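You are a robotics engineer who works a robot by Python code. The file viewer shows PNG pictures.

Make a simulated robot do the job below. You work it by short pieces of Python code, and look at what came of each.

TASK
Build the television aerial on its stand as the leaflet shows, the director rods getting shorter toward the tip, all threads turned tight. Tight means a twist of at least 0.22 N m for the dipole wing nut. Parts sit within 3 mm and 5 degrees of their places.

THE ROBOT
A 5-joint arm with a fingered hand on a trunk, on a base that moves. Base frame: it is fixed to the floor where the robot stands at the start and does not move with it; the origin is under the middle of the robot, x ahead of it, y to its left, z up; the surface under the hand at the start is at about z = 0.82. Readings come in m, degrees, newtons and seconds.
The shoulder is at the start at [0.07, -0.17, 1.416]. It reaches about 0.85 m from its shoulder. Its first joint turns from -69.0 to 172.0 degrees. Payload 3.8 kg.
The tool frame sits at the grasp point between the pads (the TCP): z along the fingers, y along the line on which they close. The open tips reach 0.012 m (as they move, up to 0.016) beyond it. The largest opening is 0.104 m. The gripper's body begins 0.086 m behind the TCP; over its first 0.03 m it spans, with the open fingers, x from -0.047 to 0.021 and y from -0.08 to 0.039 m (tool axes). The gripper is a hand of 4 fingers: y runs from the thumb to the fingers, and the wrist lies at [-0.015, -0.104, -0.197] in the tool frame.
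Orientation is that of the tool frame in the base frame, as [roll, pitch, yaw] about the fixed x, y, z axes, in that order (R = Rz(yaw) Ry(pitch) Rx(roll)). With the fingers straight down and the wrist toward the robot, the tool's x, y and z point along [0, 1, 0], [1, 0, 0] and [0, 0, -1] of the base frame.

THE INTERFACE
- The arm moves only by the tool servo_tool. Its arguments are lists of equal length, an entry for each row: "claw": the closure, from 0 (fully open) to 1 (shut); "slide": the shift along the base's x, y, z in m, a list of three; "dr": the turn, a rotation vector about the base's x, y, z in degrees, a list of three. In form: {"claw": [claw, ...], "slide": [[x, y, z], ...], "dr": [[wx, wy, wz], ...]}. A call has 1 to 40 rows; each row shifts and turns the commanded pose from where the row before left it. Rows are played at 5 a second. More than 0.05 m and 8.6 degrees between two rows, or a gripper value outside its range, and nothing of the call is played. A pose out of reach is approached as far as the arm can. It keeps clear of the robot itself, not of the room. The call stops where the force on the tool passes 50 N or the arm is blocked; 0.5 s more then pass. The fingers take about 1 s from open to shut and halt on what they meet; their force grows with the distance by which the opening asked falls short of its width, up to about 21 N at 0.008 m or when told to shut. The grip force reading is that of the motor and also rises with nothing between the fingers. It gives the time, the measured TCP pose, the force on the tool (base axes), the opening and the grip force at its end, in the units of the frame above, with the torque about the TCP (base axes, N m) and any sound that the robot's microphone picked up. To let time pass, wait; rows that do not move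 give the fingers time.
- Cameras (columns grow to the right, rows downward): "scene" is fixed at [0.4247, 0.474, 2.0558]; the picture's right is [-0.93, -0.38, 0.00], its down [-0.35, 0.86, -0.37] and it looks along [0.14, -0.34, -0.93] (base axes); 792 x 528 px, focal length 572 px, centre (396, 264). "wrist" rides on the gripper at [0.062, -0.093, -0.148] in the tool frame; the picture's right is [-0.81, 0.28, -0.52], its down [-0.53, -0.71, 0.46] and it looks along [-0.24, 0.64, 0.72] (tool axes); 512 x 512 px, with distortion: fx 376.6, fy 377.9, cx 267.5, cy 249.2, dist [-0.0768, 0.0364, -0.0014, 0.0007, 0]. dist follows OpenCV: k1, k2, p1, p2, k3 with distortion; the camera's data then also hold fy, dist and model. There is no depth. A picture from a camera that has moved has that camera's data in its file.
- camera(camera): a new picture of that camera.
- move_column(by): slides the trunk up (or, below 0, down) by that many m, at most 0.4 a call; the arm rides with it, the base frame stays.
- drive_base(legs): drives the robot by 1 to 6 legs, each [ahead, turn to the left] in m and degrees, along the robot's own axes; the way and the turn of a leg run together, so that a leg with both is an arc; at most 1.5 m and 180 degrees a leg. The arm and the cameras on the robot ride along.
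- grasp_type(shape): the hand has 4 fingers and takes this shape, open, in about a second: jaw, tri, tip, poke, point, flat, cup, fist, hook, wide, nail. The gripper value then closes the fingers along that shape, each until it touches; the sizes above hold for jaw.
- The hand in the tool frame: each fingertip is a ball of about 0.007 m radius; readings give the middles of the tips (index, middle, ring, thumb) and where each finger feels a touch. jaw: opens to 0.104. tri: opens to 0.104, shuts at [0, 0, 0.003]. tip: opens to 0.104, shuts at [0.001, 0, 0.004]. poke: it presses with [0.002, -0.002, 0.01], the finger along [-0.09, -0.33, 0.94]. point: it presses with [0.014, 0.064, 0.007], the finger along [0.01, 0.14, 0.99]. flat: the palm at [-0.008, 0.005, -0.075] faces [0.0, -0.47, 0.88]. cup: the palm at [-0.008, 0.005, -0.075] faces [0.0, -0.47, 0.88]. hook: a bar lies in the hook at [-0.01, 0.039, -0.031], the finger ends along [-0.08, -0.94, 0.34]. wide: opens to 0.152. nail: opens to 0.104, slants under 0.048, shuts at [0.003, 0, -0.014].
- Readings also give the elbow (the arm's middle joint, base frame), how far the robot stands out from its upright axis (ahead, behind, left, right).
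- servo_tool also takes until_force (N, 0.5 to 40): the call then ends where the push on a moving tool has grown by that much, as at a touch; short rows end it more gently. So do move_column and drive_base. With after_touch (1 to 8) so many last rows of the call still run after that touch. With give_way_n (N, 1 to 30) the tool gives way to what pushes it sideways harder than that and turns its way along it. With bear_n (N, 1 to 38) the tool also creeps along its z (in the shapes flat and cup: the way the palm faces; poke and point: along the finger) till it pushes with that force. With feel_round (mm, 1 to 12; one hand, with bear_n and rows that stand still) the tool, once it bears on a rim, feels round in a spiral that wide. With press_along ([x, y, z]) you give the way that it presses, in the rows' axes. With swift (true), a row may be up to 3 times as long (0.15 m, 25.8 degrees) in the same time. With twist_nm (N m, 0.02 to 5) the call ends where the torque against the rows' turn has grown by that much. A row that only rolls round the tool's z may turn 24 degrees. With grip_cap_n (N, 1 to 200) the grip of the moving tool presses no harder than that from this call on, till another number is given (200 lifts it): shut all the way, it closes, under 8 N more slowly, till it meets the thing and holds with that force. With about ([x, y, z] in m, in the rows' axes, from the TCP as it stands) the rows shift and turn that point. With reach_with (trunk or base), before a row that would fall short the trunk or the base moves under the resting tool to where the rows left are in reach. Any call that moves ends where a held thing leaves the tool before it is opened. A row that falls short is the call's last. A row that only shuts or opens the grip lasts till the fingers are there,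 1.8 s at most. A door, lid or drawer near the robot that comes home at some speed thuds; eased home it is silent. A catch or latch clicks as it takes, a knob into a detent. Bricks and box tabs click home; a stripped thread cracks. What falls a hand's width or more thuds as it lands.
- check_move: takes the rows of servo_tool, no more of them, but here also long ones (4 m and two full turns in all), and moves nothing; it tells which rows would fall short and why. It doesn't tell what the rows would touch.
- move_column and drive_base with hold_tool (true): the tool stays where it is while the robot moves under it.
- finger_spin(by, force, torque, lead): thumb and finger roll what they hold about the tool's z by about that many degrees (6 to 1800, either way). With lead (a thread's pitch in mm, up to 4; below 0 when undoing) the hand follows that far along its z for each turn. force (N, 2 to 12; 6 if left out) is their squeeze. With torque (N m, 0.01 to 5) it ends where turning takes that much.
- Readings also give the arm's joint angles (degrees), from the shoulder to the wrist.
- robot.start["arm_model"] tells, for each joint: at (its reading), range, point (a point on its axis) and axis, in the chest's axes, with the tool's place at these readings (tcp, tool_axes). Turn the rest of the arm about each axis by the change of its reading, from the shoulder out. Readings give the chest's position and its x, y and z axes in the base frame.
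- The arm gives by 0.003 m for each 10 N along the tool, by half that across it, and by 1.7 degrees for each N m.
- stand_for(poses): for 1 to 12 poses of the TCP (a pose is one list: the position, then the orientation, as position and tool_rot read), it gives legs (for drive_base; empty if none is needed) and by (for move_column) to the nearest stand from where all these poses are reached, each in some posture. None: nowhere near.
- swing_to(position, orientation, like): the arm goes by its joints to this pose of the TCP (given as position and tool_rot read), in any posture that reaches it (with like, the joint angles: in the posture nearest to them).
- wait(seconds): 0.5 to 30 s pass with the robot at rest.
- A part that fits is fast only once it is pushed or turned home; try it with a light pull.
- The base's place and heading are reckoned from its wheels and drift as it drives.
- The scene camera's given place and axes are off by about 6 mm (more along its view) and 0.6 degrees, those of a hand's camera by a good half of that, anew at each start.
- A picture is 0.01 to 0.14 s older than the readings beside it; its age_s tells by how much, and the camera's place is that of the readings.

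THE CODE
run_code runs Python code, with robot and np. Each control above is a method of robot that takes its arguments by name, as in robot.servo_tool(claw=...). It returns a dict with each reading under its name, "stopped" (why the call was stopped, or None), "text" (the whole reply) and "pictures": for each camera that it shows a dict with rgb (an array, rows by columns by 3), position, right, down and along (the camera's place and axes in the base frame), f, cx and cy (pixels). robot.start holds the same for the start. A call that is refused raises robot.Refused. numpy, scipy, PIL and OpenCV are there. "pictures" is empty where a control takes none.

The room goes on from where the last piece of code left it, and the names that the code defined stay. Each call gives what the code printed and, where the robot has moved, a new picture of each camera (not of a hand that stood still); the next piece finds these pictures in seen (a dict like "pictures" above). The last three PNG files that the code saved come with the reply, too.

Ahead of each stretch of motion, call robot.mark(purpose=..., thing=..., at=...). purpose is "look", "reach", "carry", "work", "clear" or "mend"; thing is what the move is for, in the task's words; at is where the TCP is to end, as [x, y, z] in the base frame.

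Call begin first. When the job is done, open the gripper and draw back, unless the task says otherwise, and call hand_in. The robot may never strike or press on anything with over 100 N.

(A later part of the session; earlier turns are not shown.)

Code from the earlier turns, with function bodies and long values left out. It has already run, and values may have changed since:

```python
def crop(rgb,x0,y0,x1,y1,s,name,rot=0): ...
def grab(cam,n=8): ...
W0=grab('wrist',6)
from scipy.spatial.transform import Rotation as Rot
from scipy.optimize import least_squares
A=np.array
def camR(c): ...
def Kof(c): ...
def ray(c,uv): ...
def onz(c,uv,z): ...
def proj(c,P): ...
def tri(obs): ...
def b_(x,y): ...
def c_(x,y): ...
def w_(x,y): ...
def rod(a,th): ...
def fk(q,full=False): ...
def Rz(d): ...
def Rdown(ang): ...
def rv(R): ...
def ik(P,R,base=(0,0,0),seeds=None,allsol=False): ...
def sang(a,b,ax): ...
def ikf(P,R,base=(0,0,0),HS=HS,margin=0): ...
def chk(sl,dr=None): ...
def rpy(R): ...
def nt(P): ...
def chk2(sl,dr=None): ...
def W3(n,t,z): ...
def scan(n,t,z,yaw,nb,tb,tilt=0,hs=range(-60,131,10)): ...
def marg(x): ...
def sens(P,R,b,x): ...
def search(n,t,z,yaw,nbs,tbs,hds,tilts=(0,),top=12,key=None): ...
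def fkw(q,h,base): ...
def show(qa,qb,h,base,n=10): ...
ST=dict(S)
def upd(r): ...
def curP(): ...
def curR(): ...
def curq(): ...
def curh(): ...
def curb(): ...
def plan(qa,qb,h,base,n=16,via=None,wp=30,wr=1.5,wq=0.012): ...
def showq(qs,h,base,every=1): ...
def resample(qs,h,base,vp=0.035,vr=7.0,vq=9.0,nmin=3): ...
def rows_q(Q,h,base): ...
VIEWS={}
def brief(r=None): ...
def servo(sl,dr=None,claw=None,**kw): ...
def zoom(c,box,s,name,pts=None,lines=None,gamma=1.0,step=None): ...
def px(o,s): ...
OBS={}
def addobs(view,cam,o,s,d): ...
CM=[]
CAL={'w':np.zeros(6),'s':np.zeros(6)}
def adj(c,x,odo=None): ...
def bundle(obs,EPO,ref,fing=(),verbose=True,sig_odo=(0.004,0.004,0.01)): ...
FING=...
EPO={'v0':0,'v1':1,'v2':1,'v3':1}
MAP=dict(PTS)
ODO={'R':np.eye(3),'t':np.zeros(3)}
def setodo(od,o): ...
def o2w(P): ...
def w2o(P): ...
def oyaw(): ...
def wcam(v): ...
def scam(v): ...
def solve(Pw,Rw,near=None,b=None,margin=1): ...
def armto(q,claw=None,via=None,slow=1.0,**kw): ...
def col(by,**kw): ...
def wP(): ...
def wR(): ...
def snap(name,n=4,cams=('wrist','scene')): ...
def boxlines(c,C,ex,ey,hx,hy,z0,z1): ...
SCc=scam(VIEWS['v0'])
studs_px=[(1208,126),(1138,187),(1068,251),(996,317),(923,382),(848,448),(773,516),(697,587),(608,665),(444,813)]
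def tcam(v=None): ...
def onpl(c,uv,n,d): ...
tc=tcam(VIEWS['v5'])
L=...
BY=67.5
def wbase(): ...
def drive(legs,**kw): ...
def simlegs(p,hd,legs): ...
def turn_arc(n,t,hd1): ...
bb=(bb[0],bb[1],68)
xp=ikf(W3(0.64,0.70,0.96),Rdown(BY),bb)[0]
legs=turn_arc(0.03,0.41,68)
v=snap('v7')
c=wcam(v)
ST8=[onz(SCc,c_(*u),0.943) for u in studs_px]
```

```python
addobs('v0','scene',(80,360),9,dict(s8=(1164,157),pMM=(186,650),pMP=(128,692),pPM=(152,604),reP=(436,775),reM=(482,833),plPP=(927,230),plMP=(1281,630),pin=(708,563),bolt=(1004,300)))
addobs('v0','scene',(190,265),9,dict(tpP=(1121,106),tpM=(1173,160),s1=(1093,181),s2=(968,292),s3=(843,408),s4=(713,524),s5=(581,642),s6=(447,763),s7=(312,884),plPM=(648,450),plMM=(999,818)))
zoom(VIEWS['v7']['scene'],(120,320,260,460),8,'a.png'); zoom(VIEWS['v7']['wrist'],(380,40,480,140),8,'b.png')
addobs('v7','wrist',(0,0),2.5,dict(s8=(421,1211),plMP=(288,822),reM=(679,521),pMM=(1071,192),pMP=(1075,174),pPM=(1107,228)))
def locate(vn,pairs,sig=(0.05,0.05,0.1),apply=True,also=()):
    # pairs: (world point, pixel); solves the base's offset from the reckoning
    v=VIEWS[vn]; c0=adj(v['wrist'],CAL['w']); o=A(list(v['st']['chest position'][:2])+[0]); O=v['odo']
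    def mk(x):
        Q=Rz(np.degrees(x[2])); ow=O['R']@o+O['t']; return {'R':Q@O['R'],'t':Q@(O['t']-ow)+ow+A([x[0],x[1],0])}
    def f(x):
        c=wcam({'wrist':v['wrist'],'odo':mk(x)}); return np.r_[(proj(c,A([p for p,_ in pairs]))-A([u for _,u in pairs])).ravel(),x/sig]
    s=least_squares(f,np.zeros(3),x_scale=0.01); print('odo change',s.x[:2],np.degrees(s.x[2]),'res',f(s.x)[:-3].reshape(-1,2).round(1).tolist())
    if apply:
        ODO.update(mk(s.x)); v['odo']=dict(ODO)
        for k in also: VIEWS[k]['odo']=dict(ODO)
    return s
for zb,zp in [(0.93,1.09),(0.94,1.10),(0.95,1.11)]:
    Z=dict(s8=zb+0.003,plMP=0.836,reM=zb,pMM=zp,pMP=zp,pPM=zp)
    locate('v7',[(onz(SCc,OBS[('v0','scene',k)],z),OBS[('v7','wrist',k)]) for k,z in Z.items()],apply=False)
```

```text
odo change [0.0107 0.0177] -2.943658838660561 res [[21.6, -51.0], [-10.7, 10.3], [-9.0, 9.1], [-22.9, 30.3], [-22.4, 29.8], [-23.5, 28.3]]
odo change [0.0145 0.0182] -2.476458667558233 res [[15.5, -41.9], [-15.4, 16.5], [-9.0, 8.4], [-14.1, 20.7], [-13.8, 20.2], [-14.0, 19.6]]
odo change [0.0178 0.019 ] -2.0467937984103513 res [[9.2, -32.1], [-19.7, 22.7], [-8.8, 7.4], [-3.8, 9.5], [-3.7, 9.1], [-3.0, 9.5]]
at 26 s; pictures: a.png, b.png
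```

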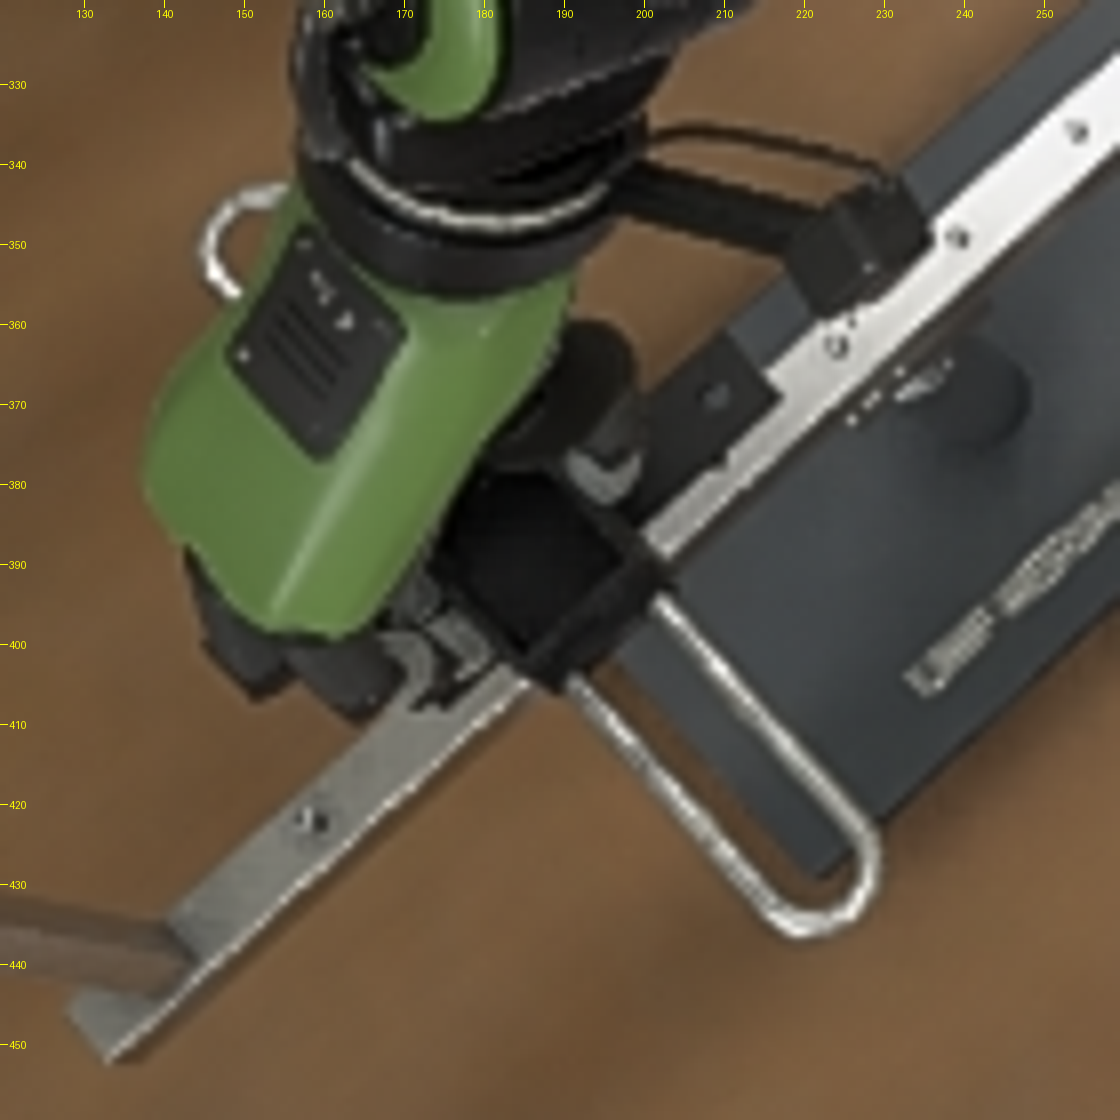

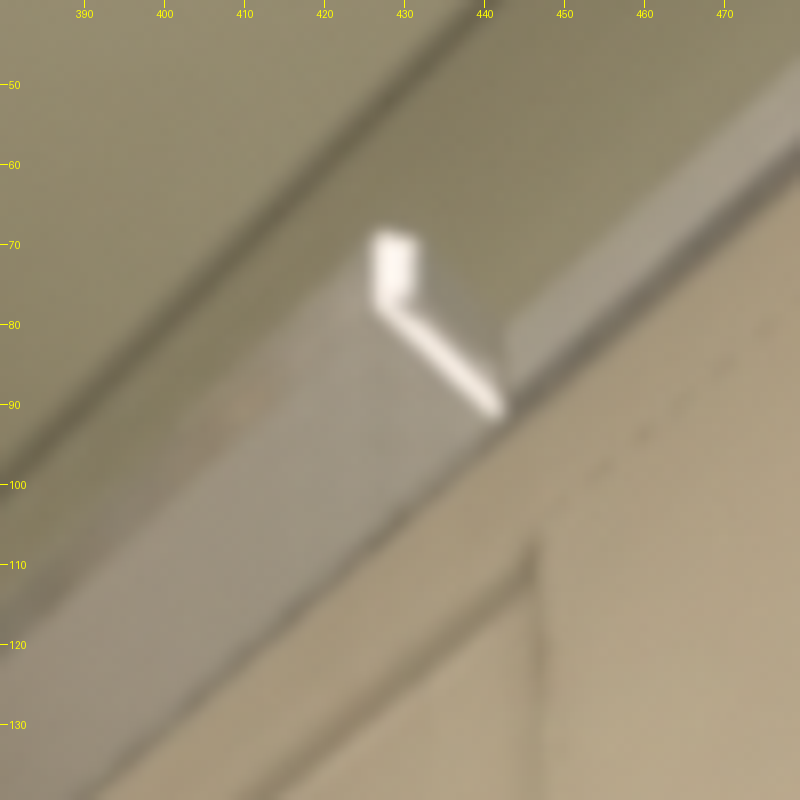

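```python
OBS[('v7','wrist','s7')]=OBS.pop(('v7','wrist','s8'))
addobs('v7','wrist',(380,40),8,dict(pMM=(385,303),pMP=(385,240),pPM=(497,410)))
for zb,zp in [(0.93,1.09),(0.93,1.10),(0.94,1.10),(0.94,1.11),(0.95,1.11)]:
    Z=dict(s7=zb+0.003,plMP=0.836,reM=zb,pMM=zp,pMP=zp,pPM=zp)
    print(zb,zp); s=locate('v7',[(onz(SCc,OBS[('v0','scene',k)],z),OBS[('v7','wrist',k)]) for k,z in Z.items()],apply=False)
# dipole in the tool frame
zoom(VIEWS['v7']['wrist'],(170,240,320,470),5,'a.png',gamma=0.6)
hole_t=onpl(tc,(215.2,421.5),[0,0,1],0.850-0.8337); print('hole in tool',hole_t)
hw=onz(SCc,px((120,320),8)((715,396)),1.016-0.0163); print('hole world by scene',nt(hw),'by reckoning',nt(wP()+wR()@hole_t))
```

```text
0.93 1.09
odo change [ 0.0035 -0.0089] -2.0589094466064197 res [[8.9, -13.5], [2.8, -7.6], [-0.2, -1.6], [-17.8, 18.9], [-15.8, 20.0], [-18.8, 17.4]]
0.93 1.1
odo change [ 0.006  -0.0115] -1.5179384970808643 res [[4.3, -6.0], [0.7, -4.1], [-0.4, 2.1], [-8.4, 7.9], [-6.6, 9.3], [-9.0, 7.2]]
0.94 1.1
odo change [ 0.0061 -0.0098] -1.5884010931891166 res [[3.7, -5.2], [0.2, -3.0], [1.2, -3.5], [-8.4, 8.6], [-6.6, 9.9], [-9.0, 7.9]]
0.94 1.11
odo change [ 0.0083 -0.0125] -1.0459689257587543 res [[-0.7, 2.4], [-1.6, 0.4], [1.3, 0.3], [2.3, -3.7], [3.9, -2.1], [2.3, -3.5]]
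0.95 1.11
odo change [ 0.0084 -0.0111] -1.1025433582433655 res [[-1.4, 3.1], [-1.9, 1.3], [3.1, -5.7], [2.4, -3.1], [4.0, -1.5], [2.4, -2.9]]
hole in tool [ 0.0014 -0.0496  0.0163]
hole world by scene [0.6272 0.6565 0.9997] by reckoning [0.6104 0.6799 0.9994]
at 26 s; pictures: a.png
```

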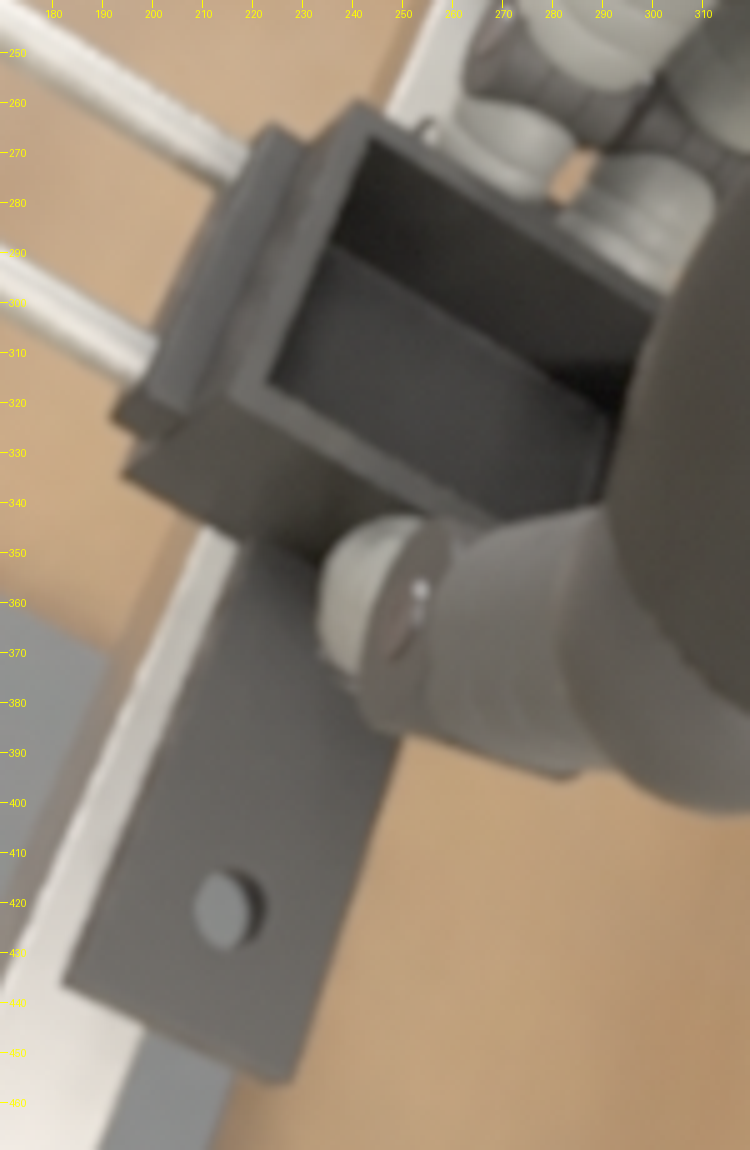

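```python
Z=dict(s7=0.943,plMP=0.836,reM=0.94,pMM=1.107,pMP=1.107,pPM=1.107)
locate('v7',[(onz(SCc,OBS[('v0','scene',k)],z),OBS[('v7','wrist',k)]) for k,z in Z.items()])
print('hole by reckoning',nt(wP()+wR()@hole_t))
for L in [[(250,500),(540,680),(935,927),(1000,972)],[(150,575),(500,783),(850,990),(985,1068)]]:
    Pq=A([onpl(tc,px((0,0),2.5)(u),[0,0,1],0.011) for u in L]); print(Pq[:,:2].tolist(),np.degrees(np.arctan(np.polyfit(Pq[:,0],Pq[:,1],1)[0])))
SB=A([onz(SCc,OBS[('v0','scene',k)],0.943) for k in ['s1','s2','s3','s4','s5','s6','s7','s8','pin']])
k_=np.polyfit(SB[:,1],SB[:,0],1); BY=np.degrees(np.arctan2(1,k_[0])); print('boom yaw',BY)
BT=A([np.cos(np.radians(BY)),np.sin(np.radians(BY)),0]); BN=A([BT[1],-BT[0],0])
print([(round((p_-SB[7])@BT,4),round((p_-SB[7])@BN,4)) for p_ in SB])
bolt=SB[8]-BT*0.0785; Rp=Rdown(BY); Pp=bolt-Rp@hole_t; Pp[2]=0.962
xg=solve(Pp-BT*0.003,Rp); print(nt(Pp),xg,'z at this trunk',0.962+curh()-xg[5])
armto(xg)
v=snap('v8'); c=wcam(v)
zoom(c,(100,180,380,512),4,'a.png',pts=proj(c,np.r_[SB,[bolt,bolt+[0,0,0.015]]]),gamma=0.8)
```

```text
odo change [ 0.0077 -0.0117] -1.2073192276996845 res [[0.6, 0.1], [-1.1, -0.6], [1.2, -0.9], [-1.1, 0.2], [0.6, 1.6], [-1.3, 0.0]]
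hole by reckoning [0.627  0.6588 0.9994]
[[0.09705516664681262, 0.014614615498216119], [0.03114722659016022, 0.014782583134848079], [-0.08000544937917, 0.013457579924599852], [-0.10203855563505519, 0.011994196179928543]] 0.6850610075412575
[[0.10147209486030867, -0.00972998363294382], [0.02958352356465726, -0.010013201141955003], [-0.058477940057502814, -0.011616214454134605], [-0.09931924035610486, -0.012316243922671555]] 0.771692361774863
boom yaw 67.31474391207651
[(np.float64(-0.2656), np.float64(0.0005)), (np.float64(-0.2279), np.float64(0.0008)), (np.float64(-0.19), np.float64(0.0002)), (np.float64(-0.152), np.float64(0.0004)), (np.float64(-0.114), np.float64(0.0006)), (np.float64(-0.0759), np.float64(0.0005)), (np.float64(-0.0383), np.float64(0.0006)), (np.float64(0.0), np.float64(0.0)), (np.float64(0.1197), np.float64(0.0008))]
[0.6443 0.7614 0.962 ] [-53.0757  92.8817  72.5247  16.3855  94.3598   1.3781] z at this trunk 1.0607632919824712
stop: None | P [0.8423 0.5364 1.0583] nt [0.6149 0.7868 1.0583] rpy [179.9, -0.1, 159.4] F [0.7, 0.3, -0.9] T [0.01, 0.02, 0.01] gap 0.0323 gf 15.1
   q [-53.   92.7  72.7  16.3  94.1] h 1.4767 base [0.1447, 0.3855, 71.3] clk 26.9
    {'touch': [[0.0087, 0.0188, 0.0041], [-0.0095, 0.0191, 0.0032], None, [0.0004, -0.0168, 0.0013]], "joints allow a turn about the tool's z of": [0.0, 0.0]}
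at 27 s; pictures: scene, wrist, a.png
```

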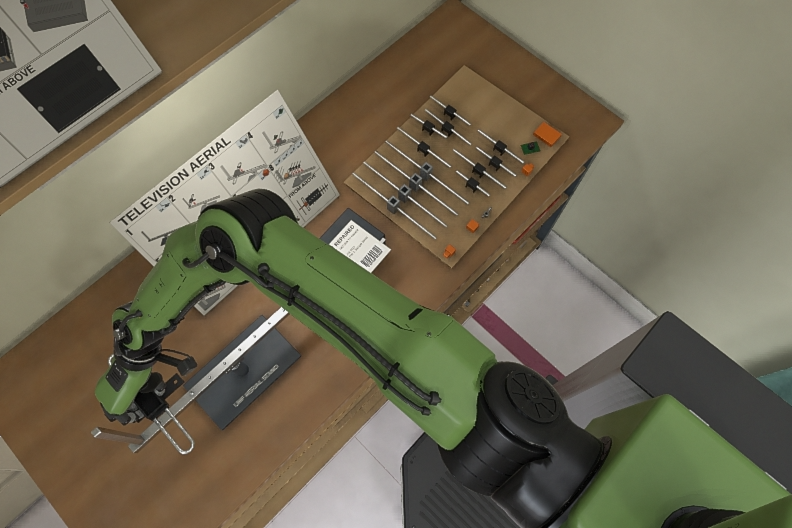

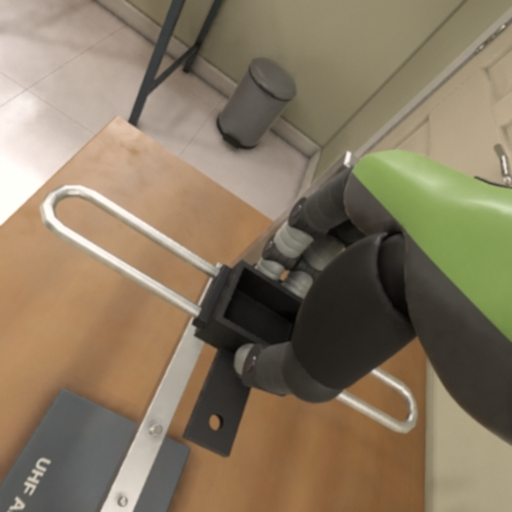

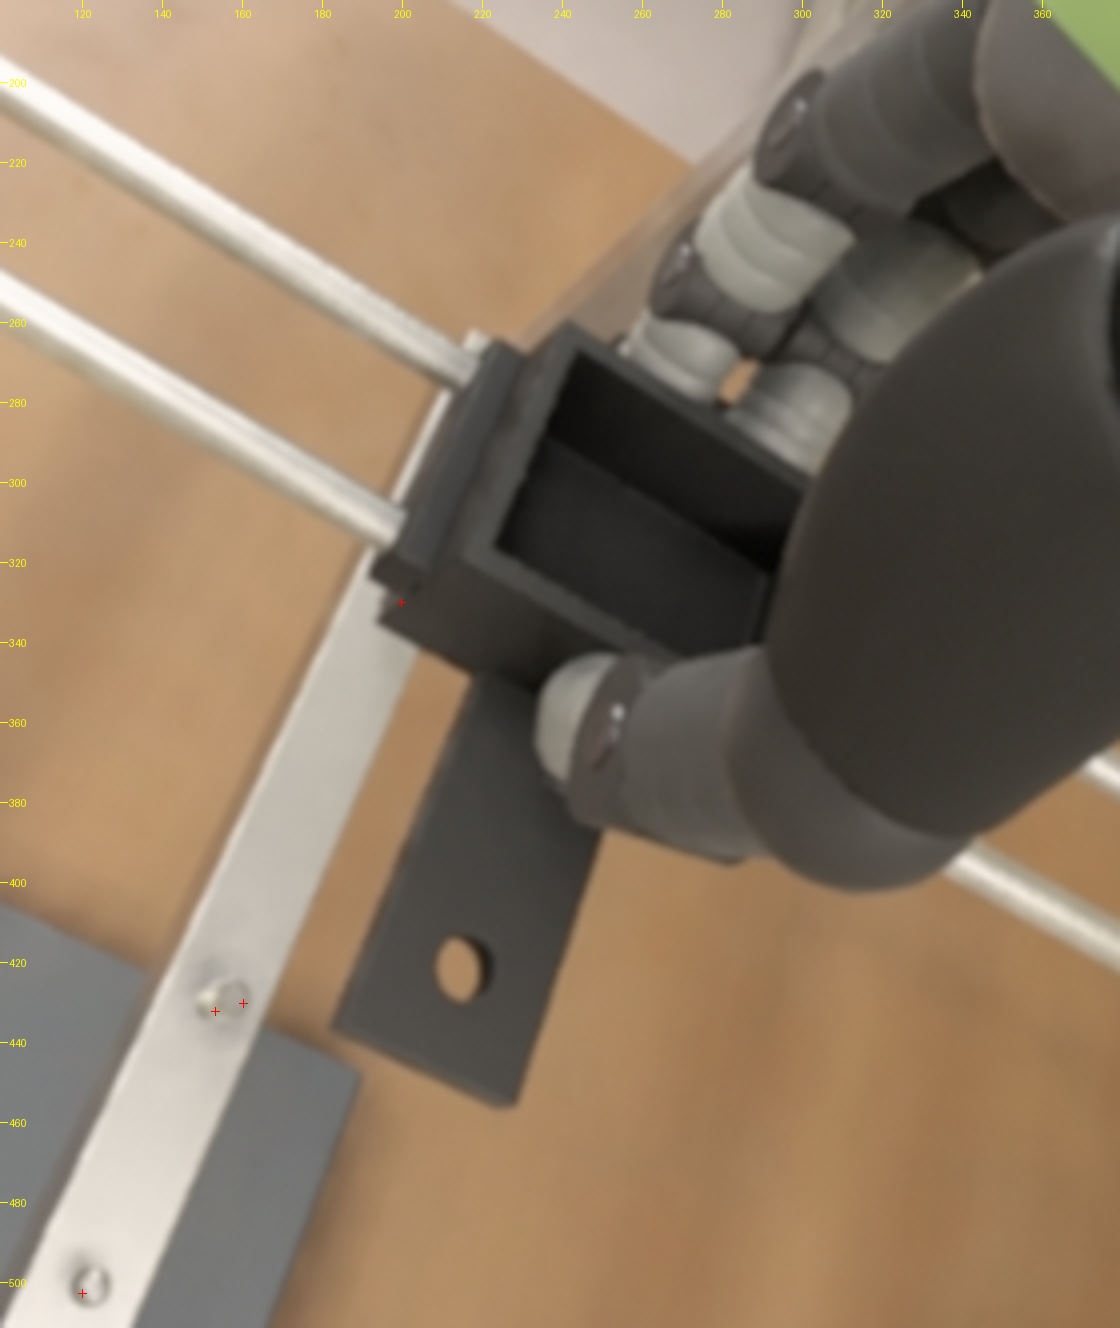

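```python
col(-0.052,until_force=3)
v=snap('v9'); c=wcam(v)
zoom(c,(130,380,260,512),8,'a.png',pts=proj(c,np.r_[SB,[bolt,bolt+[0,0,0.015]]]),gamma=1.3)
zoom(wcam(VIEWS['v8']),(90,380,220,512),8,'b.png',gamma=1.3)
zoom(c,(0,0,512,512),2.5,'c.png',gamma=0.9)
```

```text
stop: None | P [0.8411 0.5361 1.0076] nt [0.6139 0.7861 1.0076] rpy [179.9, -0.1, 159.4] F [-0.2, 0.0, -1.1] T [0.0, 0.04, 0.01] gap 0.0323 gf 15.0
   q [-53.   92.6  72.7  16.3  94. ] h 1.4257 base [0.1447, 0.3855, 71.3] clk 30.6
    {'touch': [[0.0091, 0.0185, 0.0039], [-0.0081, 0.0193, 0.0029], None, [0.0014, -0.0172, 0.0023]]}
at 31 s; pictures: scene, wrist, a.png, b.png, c.png
```

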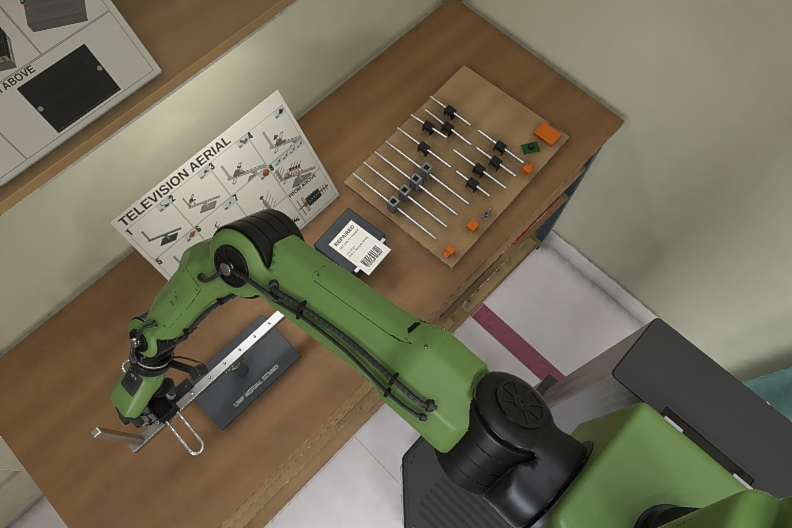

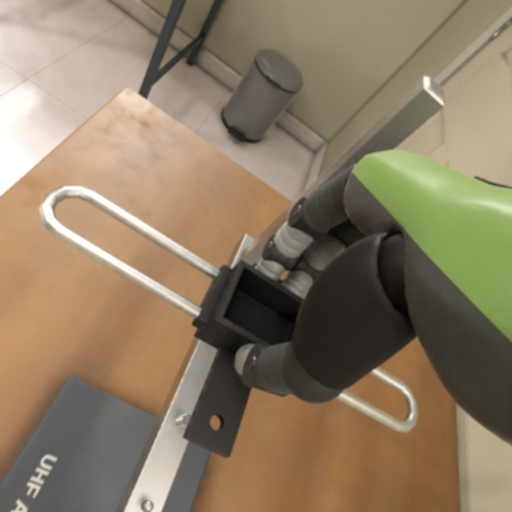

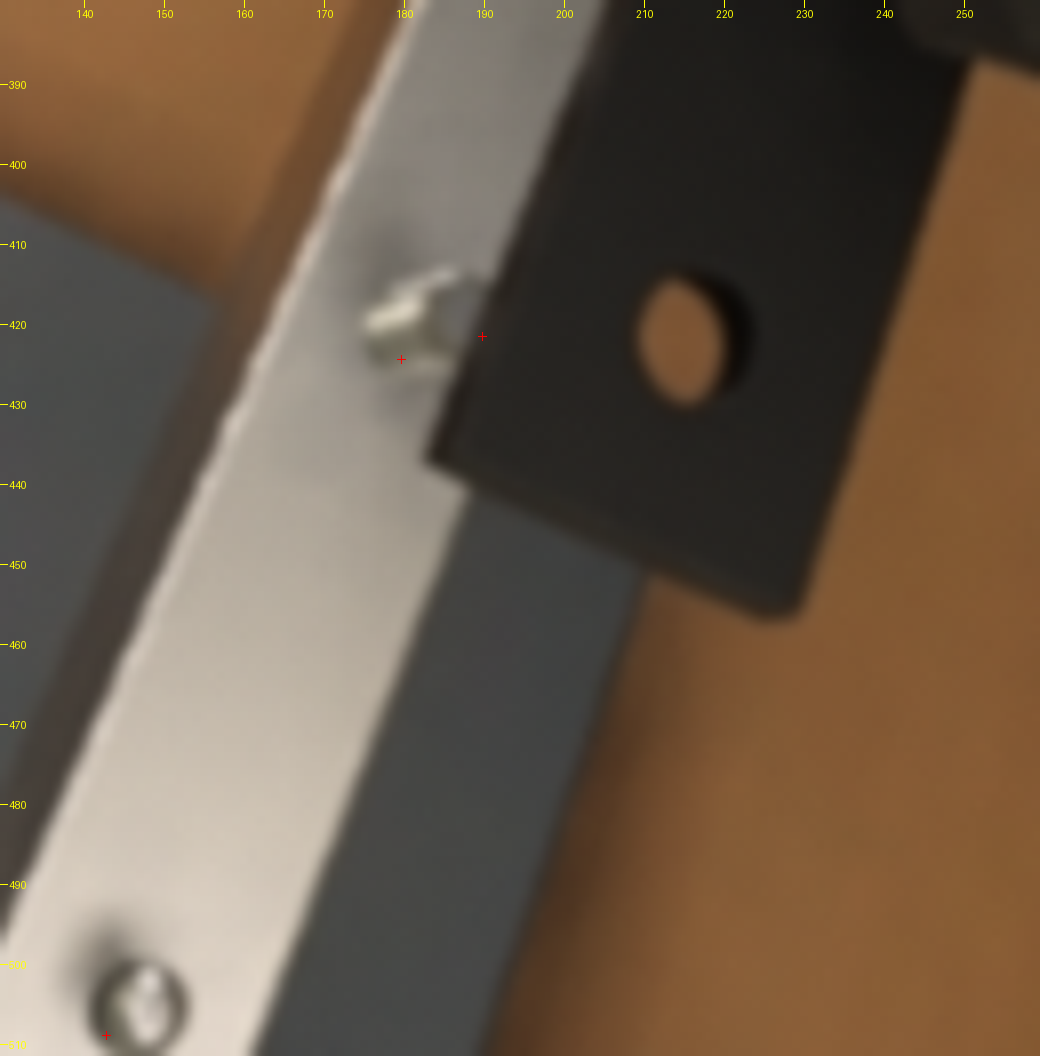

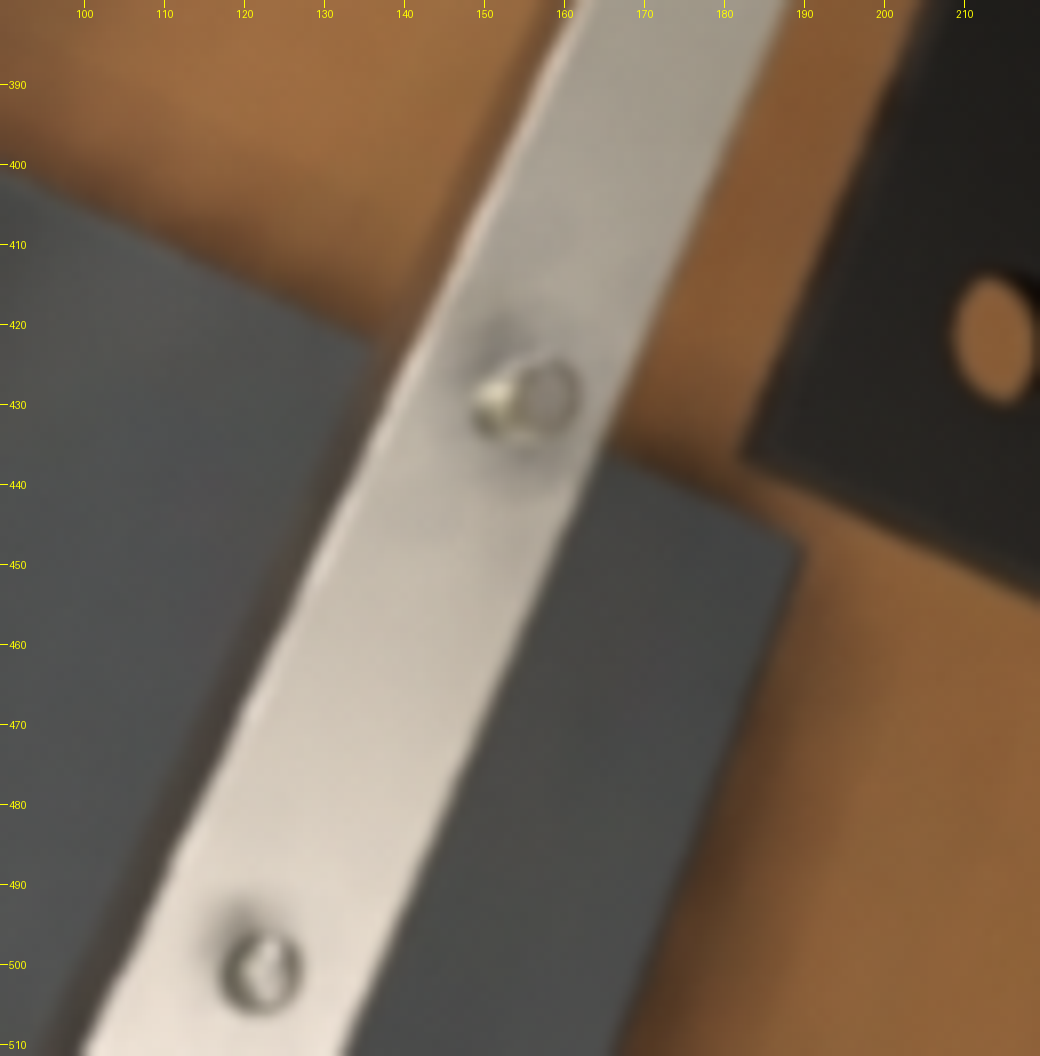

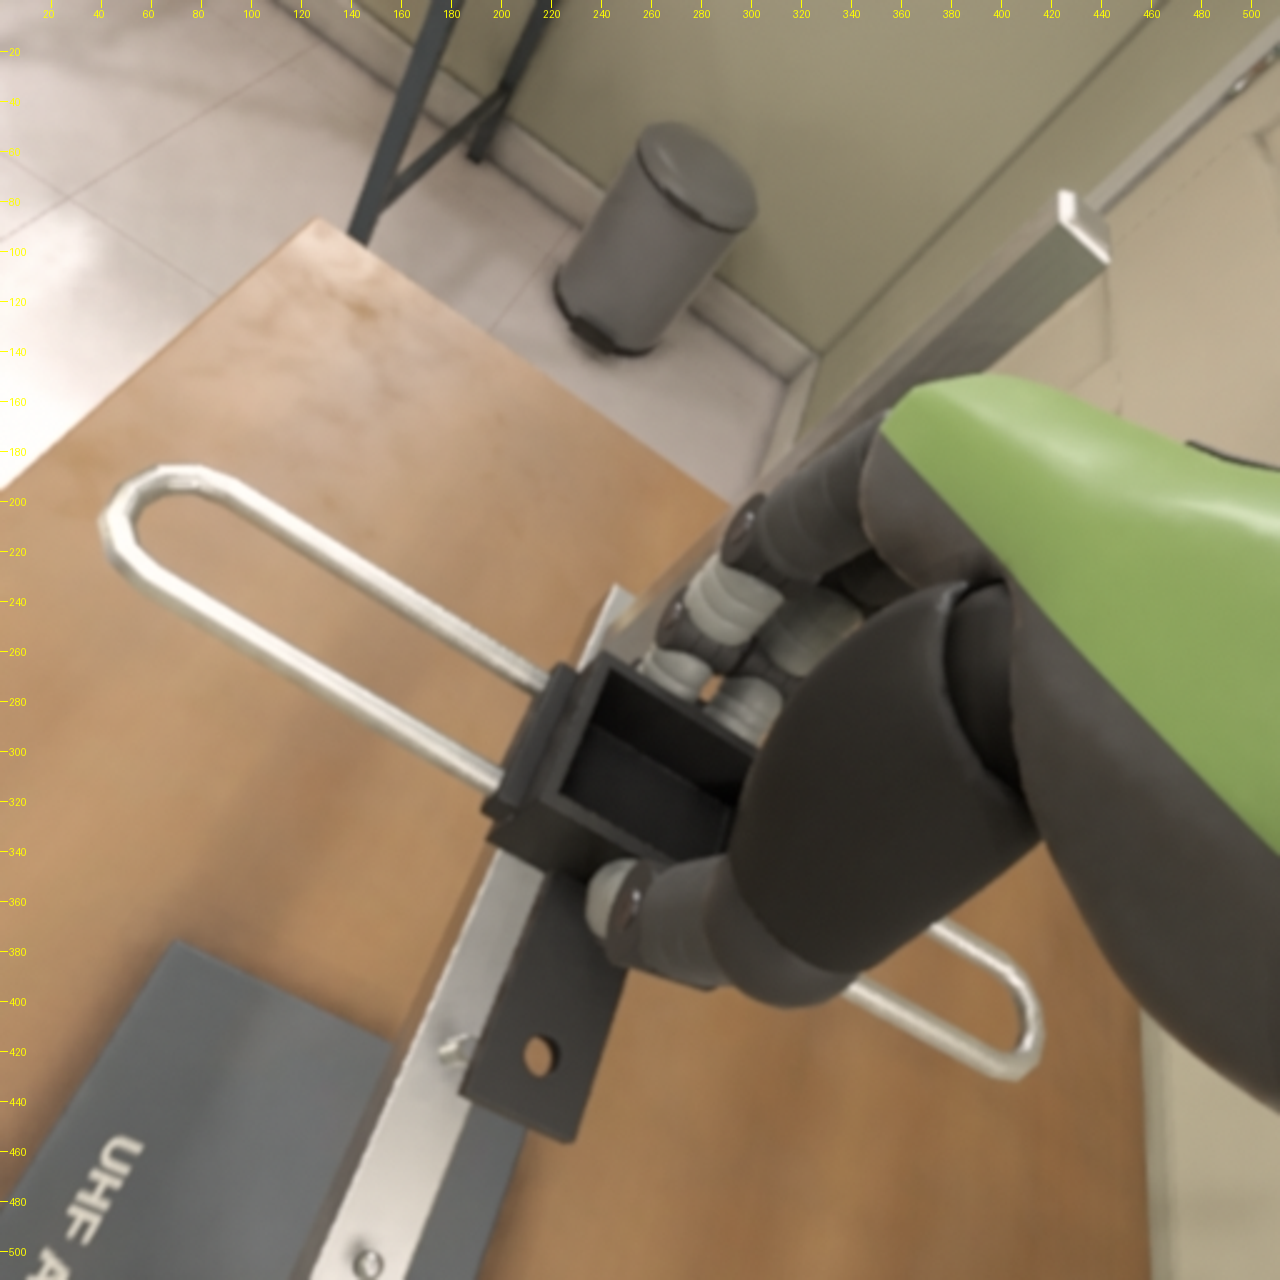

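```python
addobs('v8','wrist',(90,380),8,dict(boltT=(548,398),boltB=(508,407),s8=(264,971),plPP=(806,543)))
addobs('v8','wrist',(100,180),4,dict(reM=(470,329)))
addobs('v8','wrist',(0,0),1,dict(plMP=(65.5,390.5),tabC=(117.5,116.5)))
addobs('v9','wrist',(130,380),8,dict(boltT=(466,320),boltB=(403,332),s8=(141,1008)))
addobs('v9','wrist',(0,0),2.5,dict(pMM=(1061,218),pMP=(1062,193),pPM=(1107,260),reM=(614,584),plMP=(176,938),tabC=(318,217)))
addobs('v7','wrist',(0,0),2.5,dict(tabC=(397,206)))
EPO.update(v7=2,v8=2,v9=2)
x,PTS=bundle(OBS,EPO,0,FING,sig_odo=(0.03,0.03,0.05))
for k in ['boltT','boltB','s8','s7','reM','pMM','pMP','pPM','plMP','plPP','tabC','hole','trFR','trFL','r1']: print(k,nt(PTS[k]))
```

```text
wrist [-0.0015 -0.0006 -0.0016] [-0.3895  0.1448 -0.1519] sd [0.001  0.001  0.0012] [0.2052 0.1998 0.1895] 
scene [0.0139 0.0019 0.0032] [-0.2806 -0.0782  0.0324] 
odo [ 0.0013  0.0005 -0.0113  0.0123 -0.0115 -0.0345]
('v0', 'wrist') rms 0.27 []
('v1', 'wrist') rms 0.26 []
('v2', 'wrist') rms 0.28 []
('v3', 'wrist') rms 0.23 []
('v0', 'scene') rms 0.22 []
('v7', 'wrist') rms 0.38 []
('v8', 'wrist') rms 0.72 [('plMP', [-1.9, -1.8])]
('v9', 'wrist') rms 0.32 []
boltT [0.6383 0.712  0.9561]
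boltB [0.6392 0.713  0.941 ]
s8 [0.6377 0.6717 0.9415]
s7 [0.6396 0.6337 0.9291]
reM [0.6385 0.8587 0.9363]
pMM [0.6403 0.8313 1.1074]
pMP [0.6414 0.8427 1.1073]
pPM [0.6513 0.8304 1.1075]
plMP [0.5776 0.7368 0.8261]
plPP [0.7026 0.7285 0.8395]
tabC [0.4612 1.0649 0.8225]
hole [ 0.6557 -0.2163  0.8338]
trFR [ 0.795  -0.3231  0.8288]
trFL [0.792  0.1457 0.8274]
r1 [0.6525 0.0011 0.8693]
at 31 s; pictures: none, as the robot has not moved
```

```python
from scipy.ndimage import map_coordinates, gaussian_filter1d
def edge(c,a,b,w=4,n=30,sign=0,chan=None):
    img=c['avg'].mean(2) if chan is None else c['avg']@A(chan,float); a=A(a,float); b=A(b,float); d=(b-a)/np.linalg.norm(b-a); m=A([-d[1],d[0]]); s=np.arange(-w-2,w+2.01,0.25); out=[]
    for u in np.linspace(0,1,n):
        p=a+(b-a)*u; pr=np.mean([map_coordinates(img,[(p[1]+k*d[1])+s*m[1],(p[0]+k*d[0])+s*m[0]],order=1) for k in (-1,0,1)],0)
        g=gaussian_filter1d(pr,3,order=1); g=np.abs(g) if sign==0 else sign*g; g[:8]=0; g[-8:]=0; i=g.argmax()
        o=0.5*(g[i-1]-g[i+1])/(g[i-1]-2*g[i]+g[i+1]) if 8<i<len(g)-9 else 0; out.append(p+m*(s[i]+o*0.25))
    return A(out)
def linefit(c,uv,n,d,ax=(1,0)):
    Pq=A([onpl(c,u,n,d) for u in uv]); k=np.polyfit(Pq[:,ax[0]],Pq[:,ax[1]],1)
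    for _ in range(2):
        e=Pq[:,ax[1]]-np.polyval(k,Pq[:,ax[0]]); ok=np.abs(e)<max(2*e.std(),1e-4); k=np.polyfit(Pq[ok,ax[0]],Pq[ok,ax[1]],1)
    return k,e[ok].std()
CAL['w']=x[:6].copy(); CAL['s']=x[6:12].copy(); MAP.update(PTS); SCc=scam(VIEWS['v0'])
setodo(x[12:15],VIEWS['v1']['st']['chest position'])
for k in ['v1','v2','v3','v4','v5','v6']: VIEWS[k]['odo']=dict(ODO)
setodo(x[15:18],ST['chest position'])
for k in ['v7','v8','v9']: VIEWS[k]['odo']=dict(ODO)
t8=tcam(VIEWS['v8']); t9=tcam(VIEWS['v9']); ez=[0,0,1]
def rep(name,c,a,b,z,ax=(1,0),at=-0.05,**kw):
    k,s=linefit(c,edge(c,a,b,**kw),ez,z,ax); print(name,'slope %.2f deg'%np.degrees(np.arctan(k[0])),'at %.4f'%np.polyval(k,at),'sd %.5f'%s); return k
rep('tongue L',t8,(183,433),(215,354),0.0203); rep('tongue R',t8,(229.5,452),(249,392),0.0163); rep('tongue end',t8,(186,439),(222,455),0.0203,ax=(0,1),at=0)
z8=VIEWS['v8']['P'][2]-0.939; z9=VIEWS['v9']['P'][2]-0.939
rep('boom R v8',t8,(133,508),(201,347),z8); rep('boom L v8',t8,(101,508),(190,322),z8,sign=1)
rep('boom R v9',t9,(162,508),(187,444),z9); rep('boom L v9',t9,(127,506),(197,345),z9,sign=1); rep('boom L v9 long',t9,(127,506),(244,237),z9,sign=1)
print('reckoned tool yaw',np.degrees(np.arctan2(wR()[1,1],wR()[0,1])),'BY',BY)
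hole_t=onpl(t9,px((130,380),8)((696,338)),ez,0.0163); print('hole',hole_t)
for vn,tt in (('v8',t8),('v9',t9)):
    z=VIEWS[vn]['P'][2]; print(vn,'top',onpl(tt,OBS[(vn,'wrist','boltT')],ez,z-0.955),'base',onpl(tt,OBS[(vn,'wrist','boltB')],ez,z-0.940),'s8',onpl(tt,OBS[(vn,'wrist','s8')],ez,z-0.9415))
```

```text
tongue L slope -0.26 deg at 0.0120 sd 0.00003
tongue R slope 0.03 deg at -0.0098 sd 0.00003
tongue end slope 0.34 deg at -0.0604 sd 0.00003
boom R v8 slope 0.41 deg at -0.0071 sd 0.00006
boom L v8 slope 0.42 deg at 0.0105 sd 0.00006
boom R v9 slope 0.35 deg at -0.0072 sd 0.00003
boom L v9 slope 0.49 deg at 0.0105 sd 0.00004
boom L v9 long slope 0.11 deg at 0.0103 sd 0.00080
reckoned tool yaw 67.42259435010283 BY 67.31474391207651
hole [ 0.0008 -0.0495  0.0163]
v8 top [ 0.0024 -0.0457  0.1033] base [ 0.0015 -0.0448  0.1183] s8 [ 0.0011 -0.0862  0.1168]
v9 top [ 0.0024 -0.0451  0.0526] base [ 0.0017 -0.044   0.0676] s8 [ 0.001  -0.0856  0.0661]
at 31 s; pictures: none, as the robot has not moved
```

```python
def nudge(dt=(0,0,0),dyaw=0,about=(0,0,0),dw=(0,0,0),claw=None,n=None,drot=None,**kw):
    # dt: shift in tool axes, dw: shift in world axes (only the level part is made; the arm's own rise is returned)
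    b=curb(); h=curh(); q=curq(); p,R,_=fkw(q,h,b); Rn=(Rz(dyaw) if drot is None else drot)@R
    d=R@A(dt,float)+ODO['R'].T@A(dw,float)+R@A(about,float)-Rn@A(about,float); d[2]=0
    o=ikf(p+d,Rn,b,HS=np.arange(h-0.2,h+0.2,0.002)); x=min(o,key=lambda z:np.abs(z[:5]-q).max())
    n=n or max(2,int(np.ceil(np.linalg.norm(d)/0.012))); Q=A([q+(x[:5]-q)*s for s in np.linspace(0,1,n+1)]); sl,dr=rows_q(Q,h,b)
    r=servo(sl,dr,claw,**kw); return h-x[5]
nudge((0.0006,0.0053,0),0.7,about=hole_t)
col(0.9755-curP()[2],until_force=2.5)
v=snap('v10'); tt=tcam(v)
circ=lambda c,C,r:[proj(c,A(C)+r*A([np.cos(a),np.sin(a),0]))[0] for a in np.linspace(0,2*np.pi,25)]
zoom(tt,(160,380,270,490),9,'a.png',gamma=0.8,lines=[circ(tt,[0.001,-0.0495,v['P'][2]-0.952],0.003)])
print(v['P'])
```

```text
stop: None | P [0.843  0.5432 1.0123] nt [0.6133 0.7934 1.0123] rpy [179.8, 0.0, 159.9] F [0.2, -0.5, -1.2] T [0.01, 0.01, 0.02] gap 0.0323 gf 15.5
   q [-53.   93.7  72.6  16.7  94.6] h 1.4223 base [0.1447, 0.3855, 71.3] clk 31.4
    {'touch': [[0.0085, 0.0194, 0.004], [-0.0089, 0.0188, 0.0025], None, [0.0006, -0.017, 0.002]], "joints allow a turn about the tool's z of": [0.0, 0.0]}
stop: None | P [0.8437 0.5432 0.9746] nt [0.614  0.7937 0.9746] rpy [179.8, -0.1, 159.9] F [-0.7, 0.1, -0.8] T [0.01, -0.02, -0.06] gap 0.0323 gf 14.5
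   q [-52.9  93.7  72.6  16.7  94.7] h 1.3874 base [0.1447, 0.3855, 71.3] clk 34.3
    {'touch': [[0.0091, 0.0189, 0.0037], [-0.009, 0.0194, 0.0027], None, [0.0006, -0.0165, 0.0016]]}
[0.8437 0.5432 0.9746]
at 34 s; pictures: scene, wrist, a.png
```

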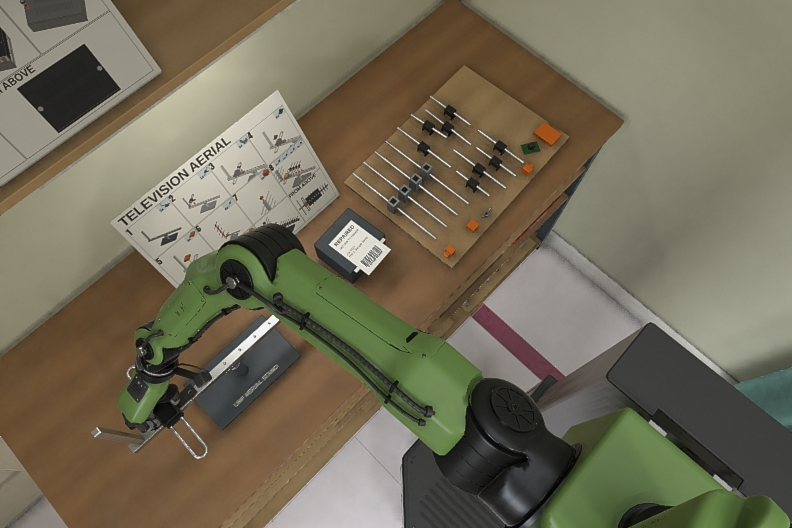

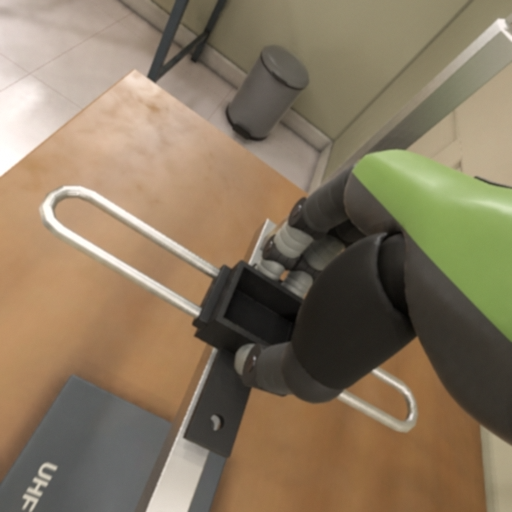

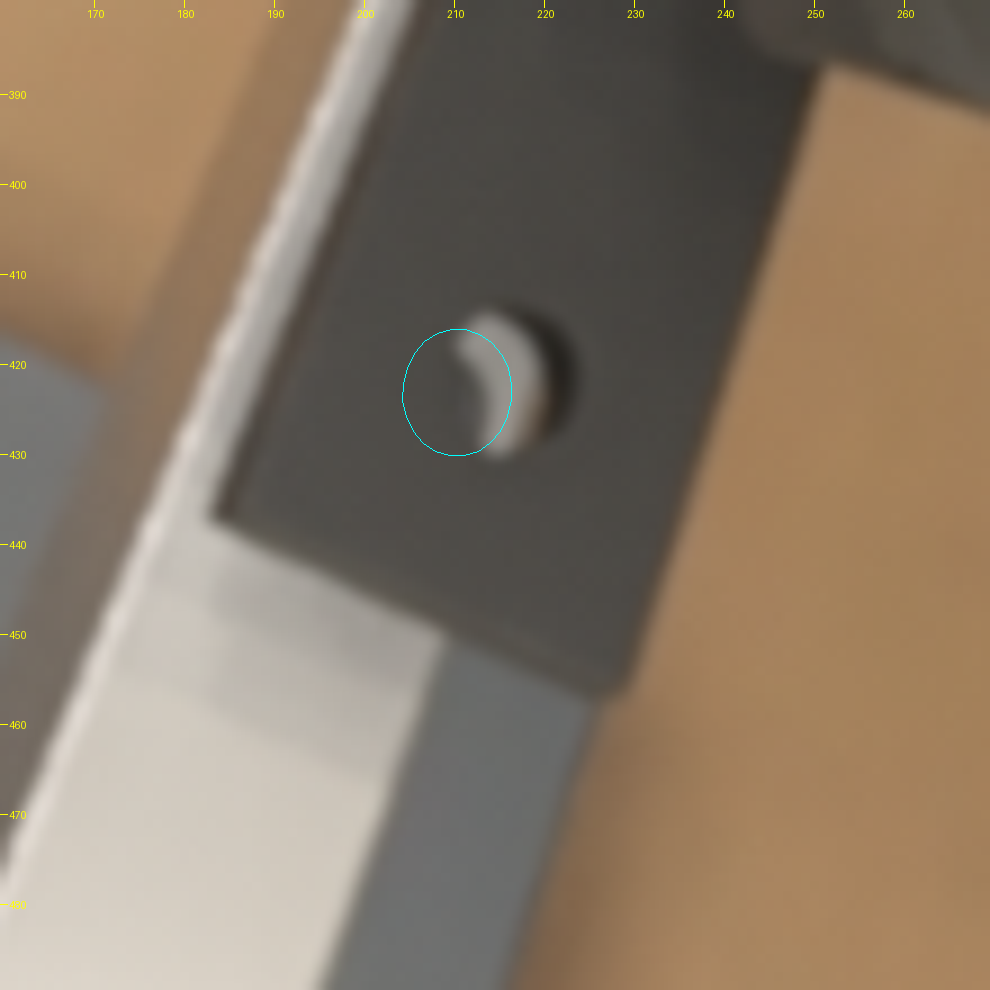

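```python
z10=v['P'][2]-0.939
rep('boom R',tt,(188,508),(207,455),z10); rep('boom L',tt,(148,506),(211,352),z10,sign=1)
print('rear corner',onpl(tt,(267,218),ez,z10))
pts=[px((160,380),9)(u) for u in [(462,349),(478,370),(486,395),(487,420),(483,440)]]
for zt in [0.951,0.953,0.955]:
    Pq=A([onpl(tt,u,ez,v['P'][2]-zt) for u in pts])
    for r_ in [0.0025,0.003]:
        s=least_squares(lambda c:np.linalg.norm(Pq[:,:2]-c,axis=1)-r_,[0.003,-0.051]); print(zt,r_,s.x,s.fun.std())
zoom(tt,(240,0,512,280),4,'a.png')
```

```text
boom R slope -0.09 deg at -0.0078 sd 0.00002
boom L slope 0.01 deg at 0.0098 sd 0.00003
rear corner [0.0094 0.0931 0.0356]
0.951 0.0025 [ 0.0011 -0.05  ] 0.00017693211115731648
0.951 0.003 [ 0.0016 -0.0504] 9.146737971990223e-05
0.953 0.0025 [ 0.0019 -0.0505] 0.00016904471319089054
0.953 0.003 [ 0.0023 -0.0509] 8.54732201243207e-05
0.955 0.0025 [ 0.0026 -0.051 ] 0.000161278890179023
0.955 0.003 [ 0.0031 -0.0514] 7.959798730153636e-05
at 34 s; pictures: a.png
```

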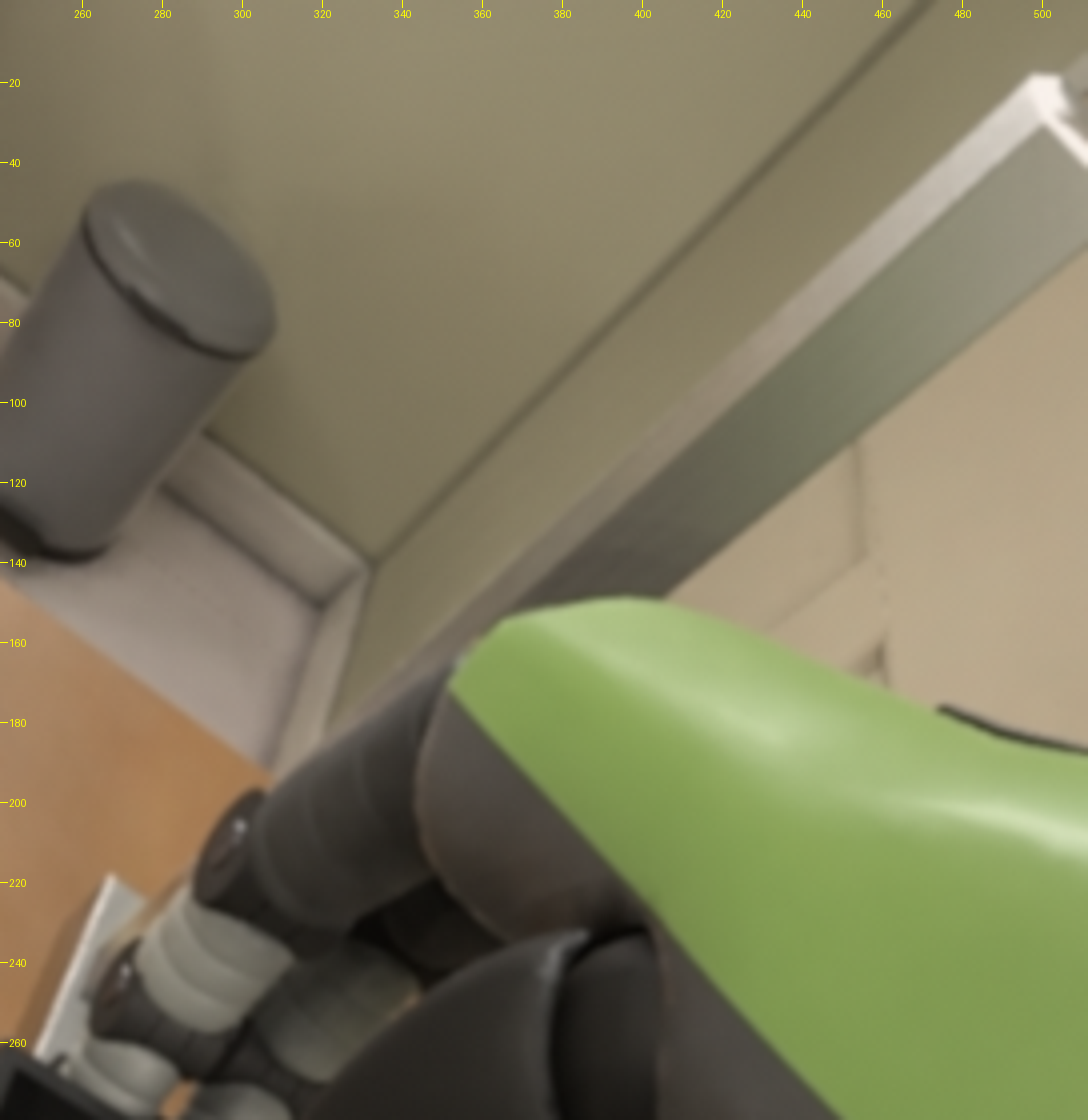

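```python
r=col(-0.019,until_force=3); print(r['text'][:300])
v=snap('v11'); tt=tcam(v)
zoom(tt,(160,240,330,490),5,'a.png',gamma=0.8)
```

```text
stop: the force on the tool changed by as much as was asked; the commanded pose is now the measured one | P [0.843  0.5419 0.9589] nt [0.6138 0.7922 0.9589] rpy [179.8, -0.1, 159.9] F [0.1, 0.0, -0.7] T [0.0, -0.02, 0.0] gap 0.0326 gf 15.7
   q [-52.9  93.6  72.6  16.7  94.6] h 1.3717 base [0.1447, 0.3855, 71.3] clk 36.3
    {'touch': [[0.0082, 0.0193, 0.0042], [-0.009, 0.0178, 0.0033], None, [0.0014, -0.0173, 0.0028]]}
clock: 36.3
position: [0.843, 0.5419, 0.9589]
tool_rot: [179.8, -0.1, 159.9]
contact_force: [0.1, 0.0, -0.7]
ft_torque: [0.0, -0.02, 0.0]
finger_gap: 0.0326
gripper_force: 15.7
shape: tri
fingertips: [[0.0091, 0.0218, 0.0045], [-0.009, 0.023, 0.0028], [-0.0256, -0.0033, -0.0657], [0.001, -0.0228, 0.
at 36 s; pictures: scene, wrist, a.png
```

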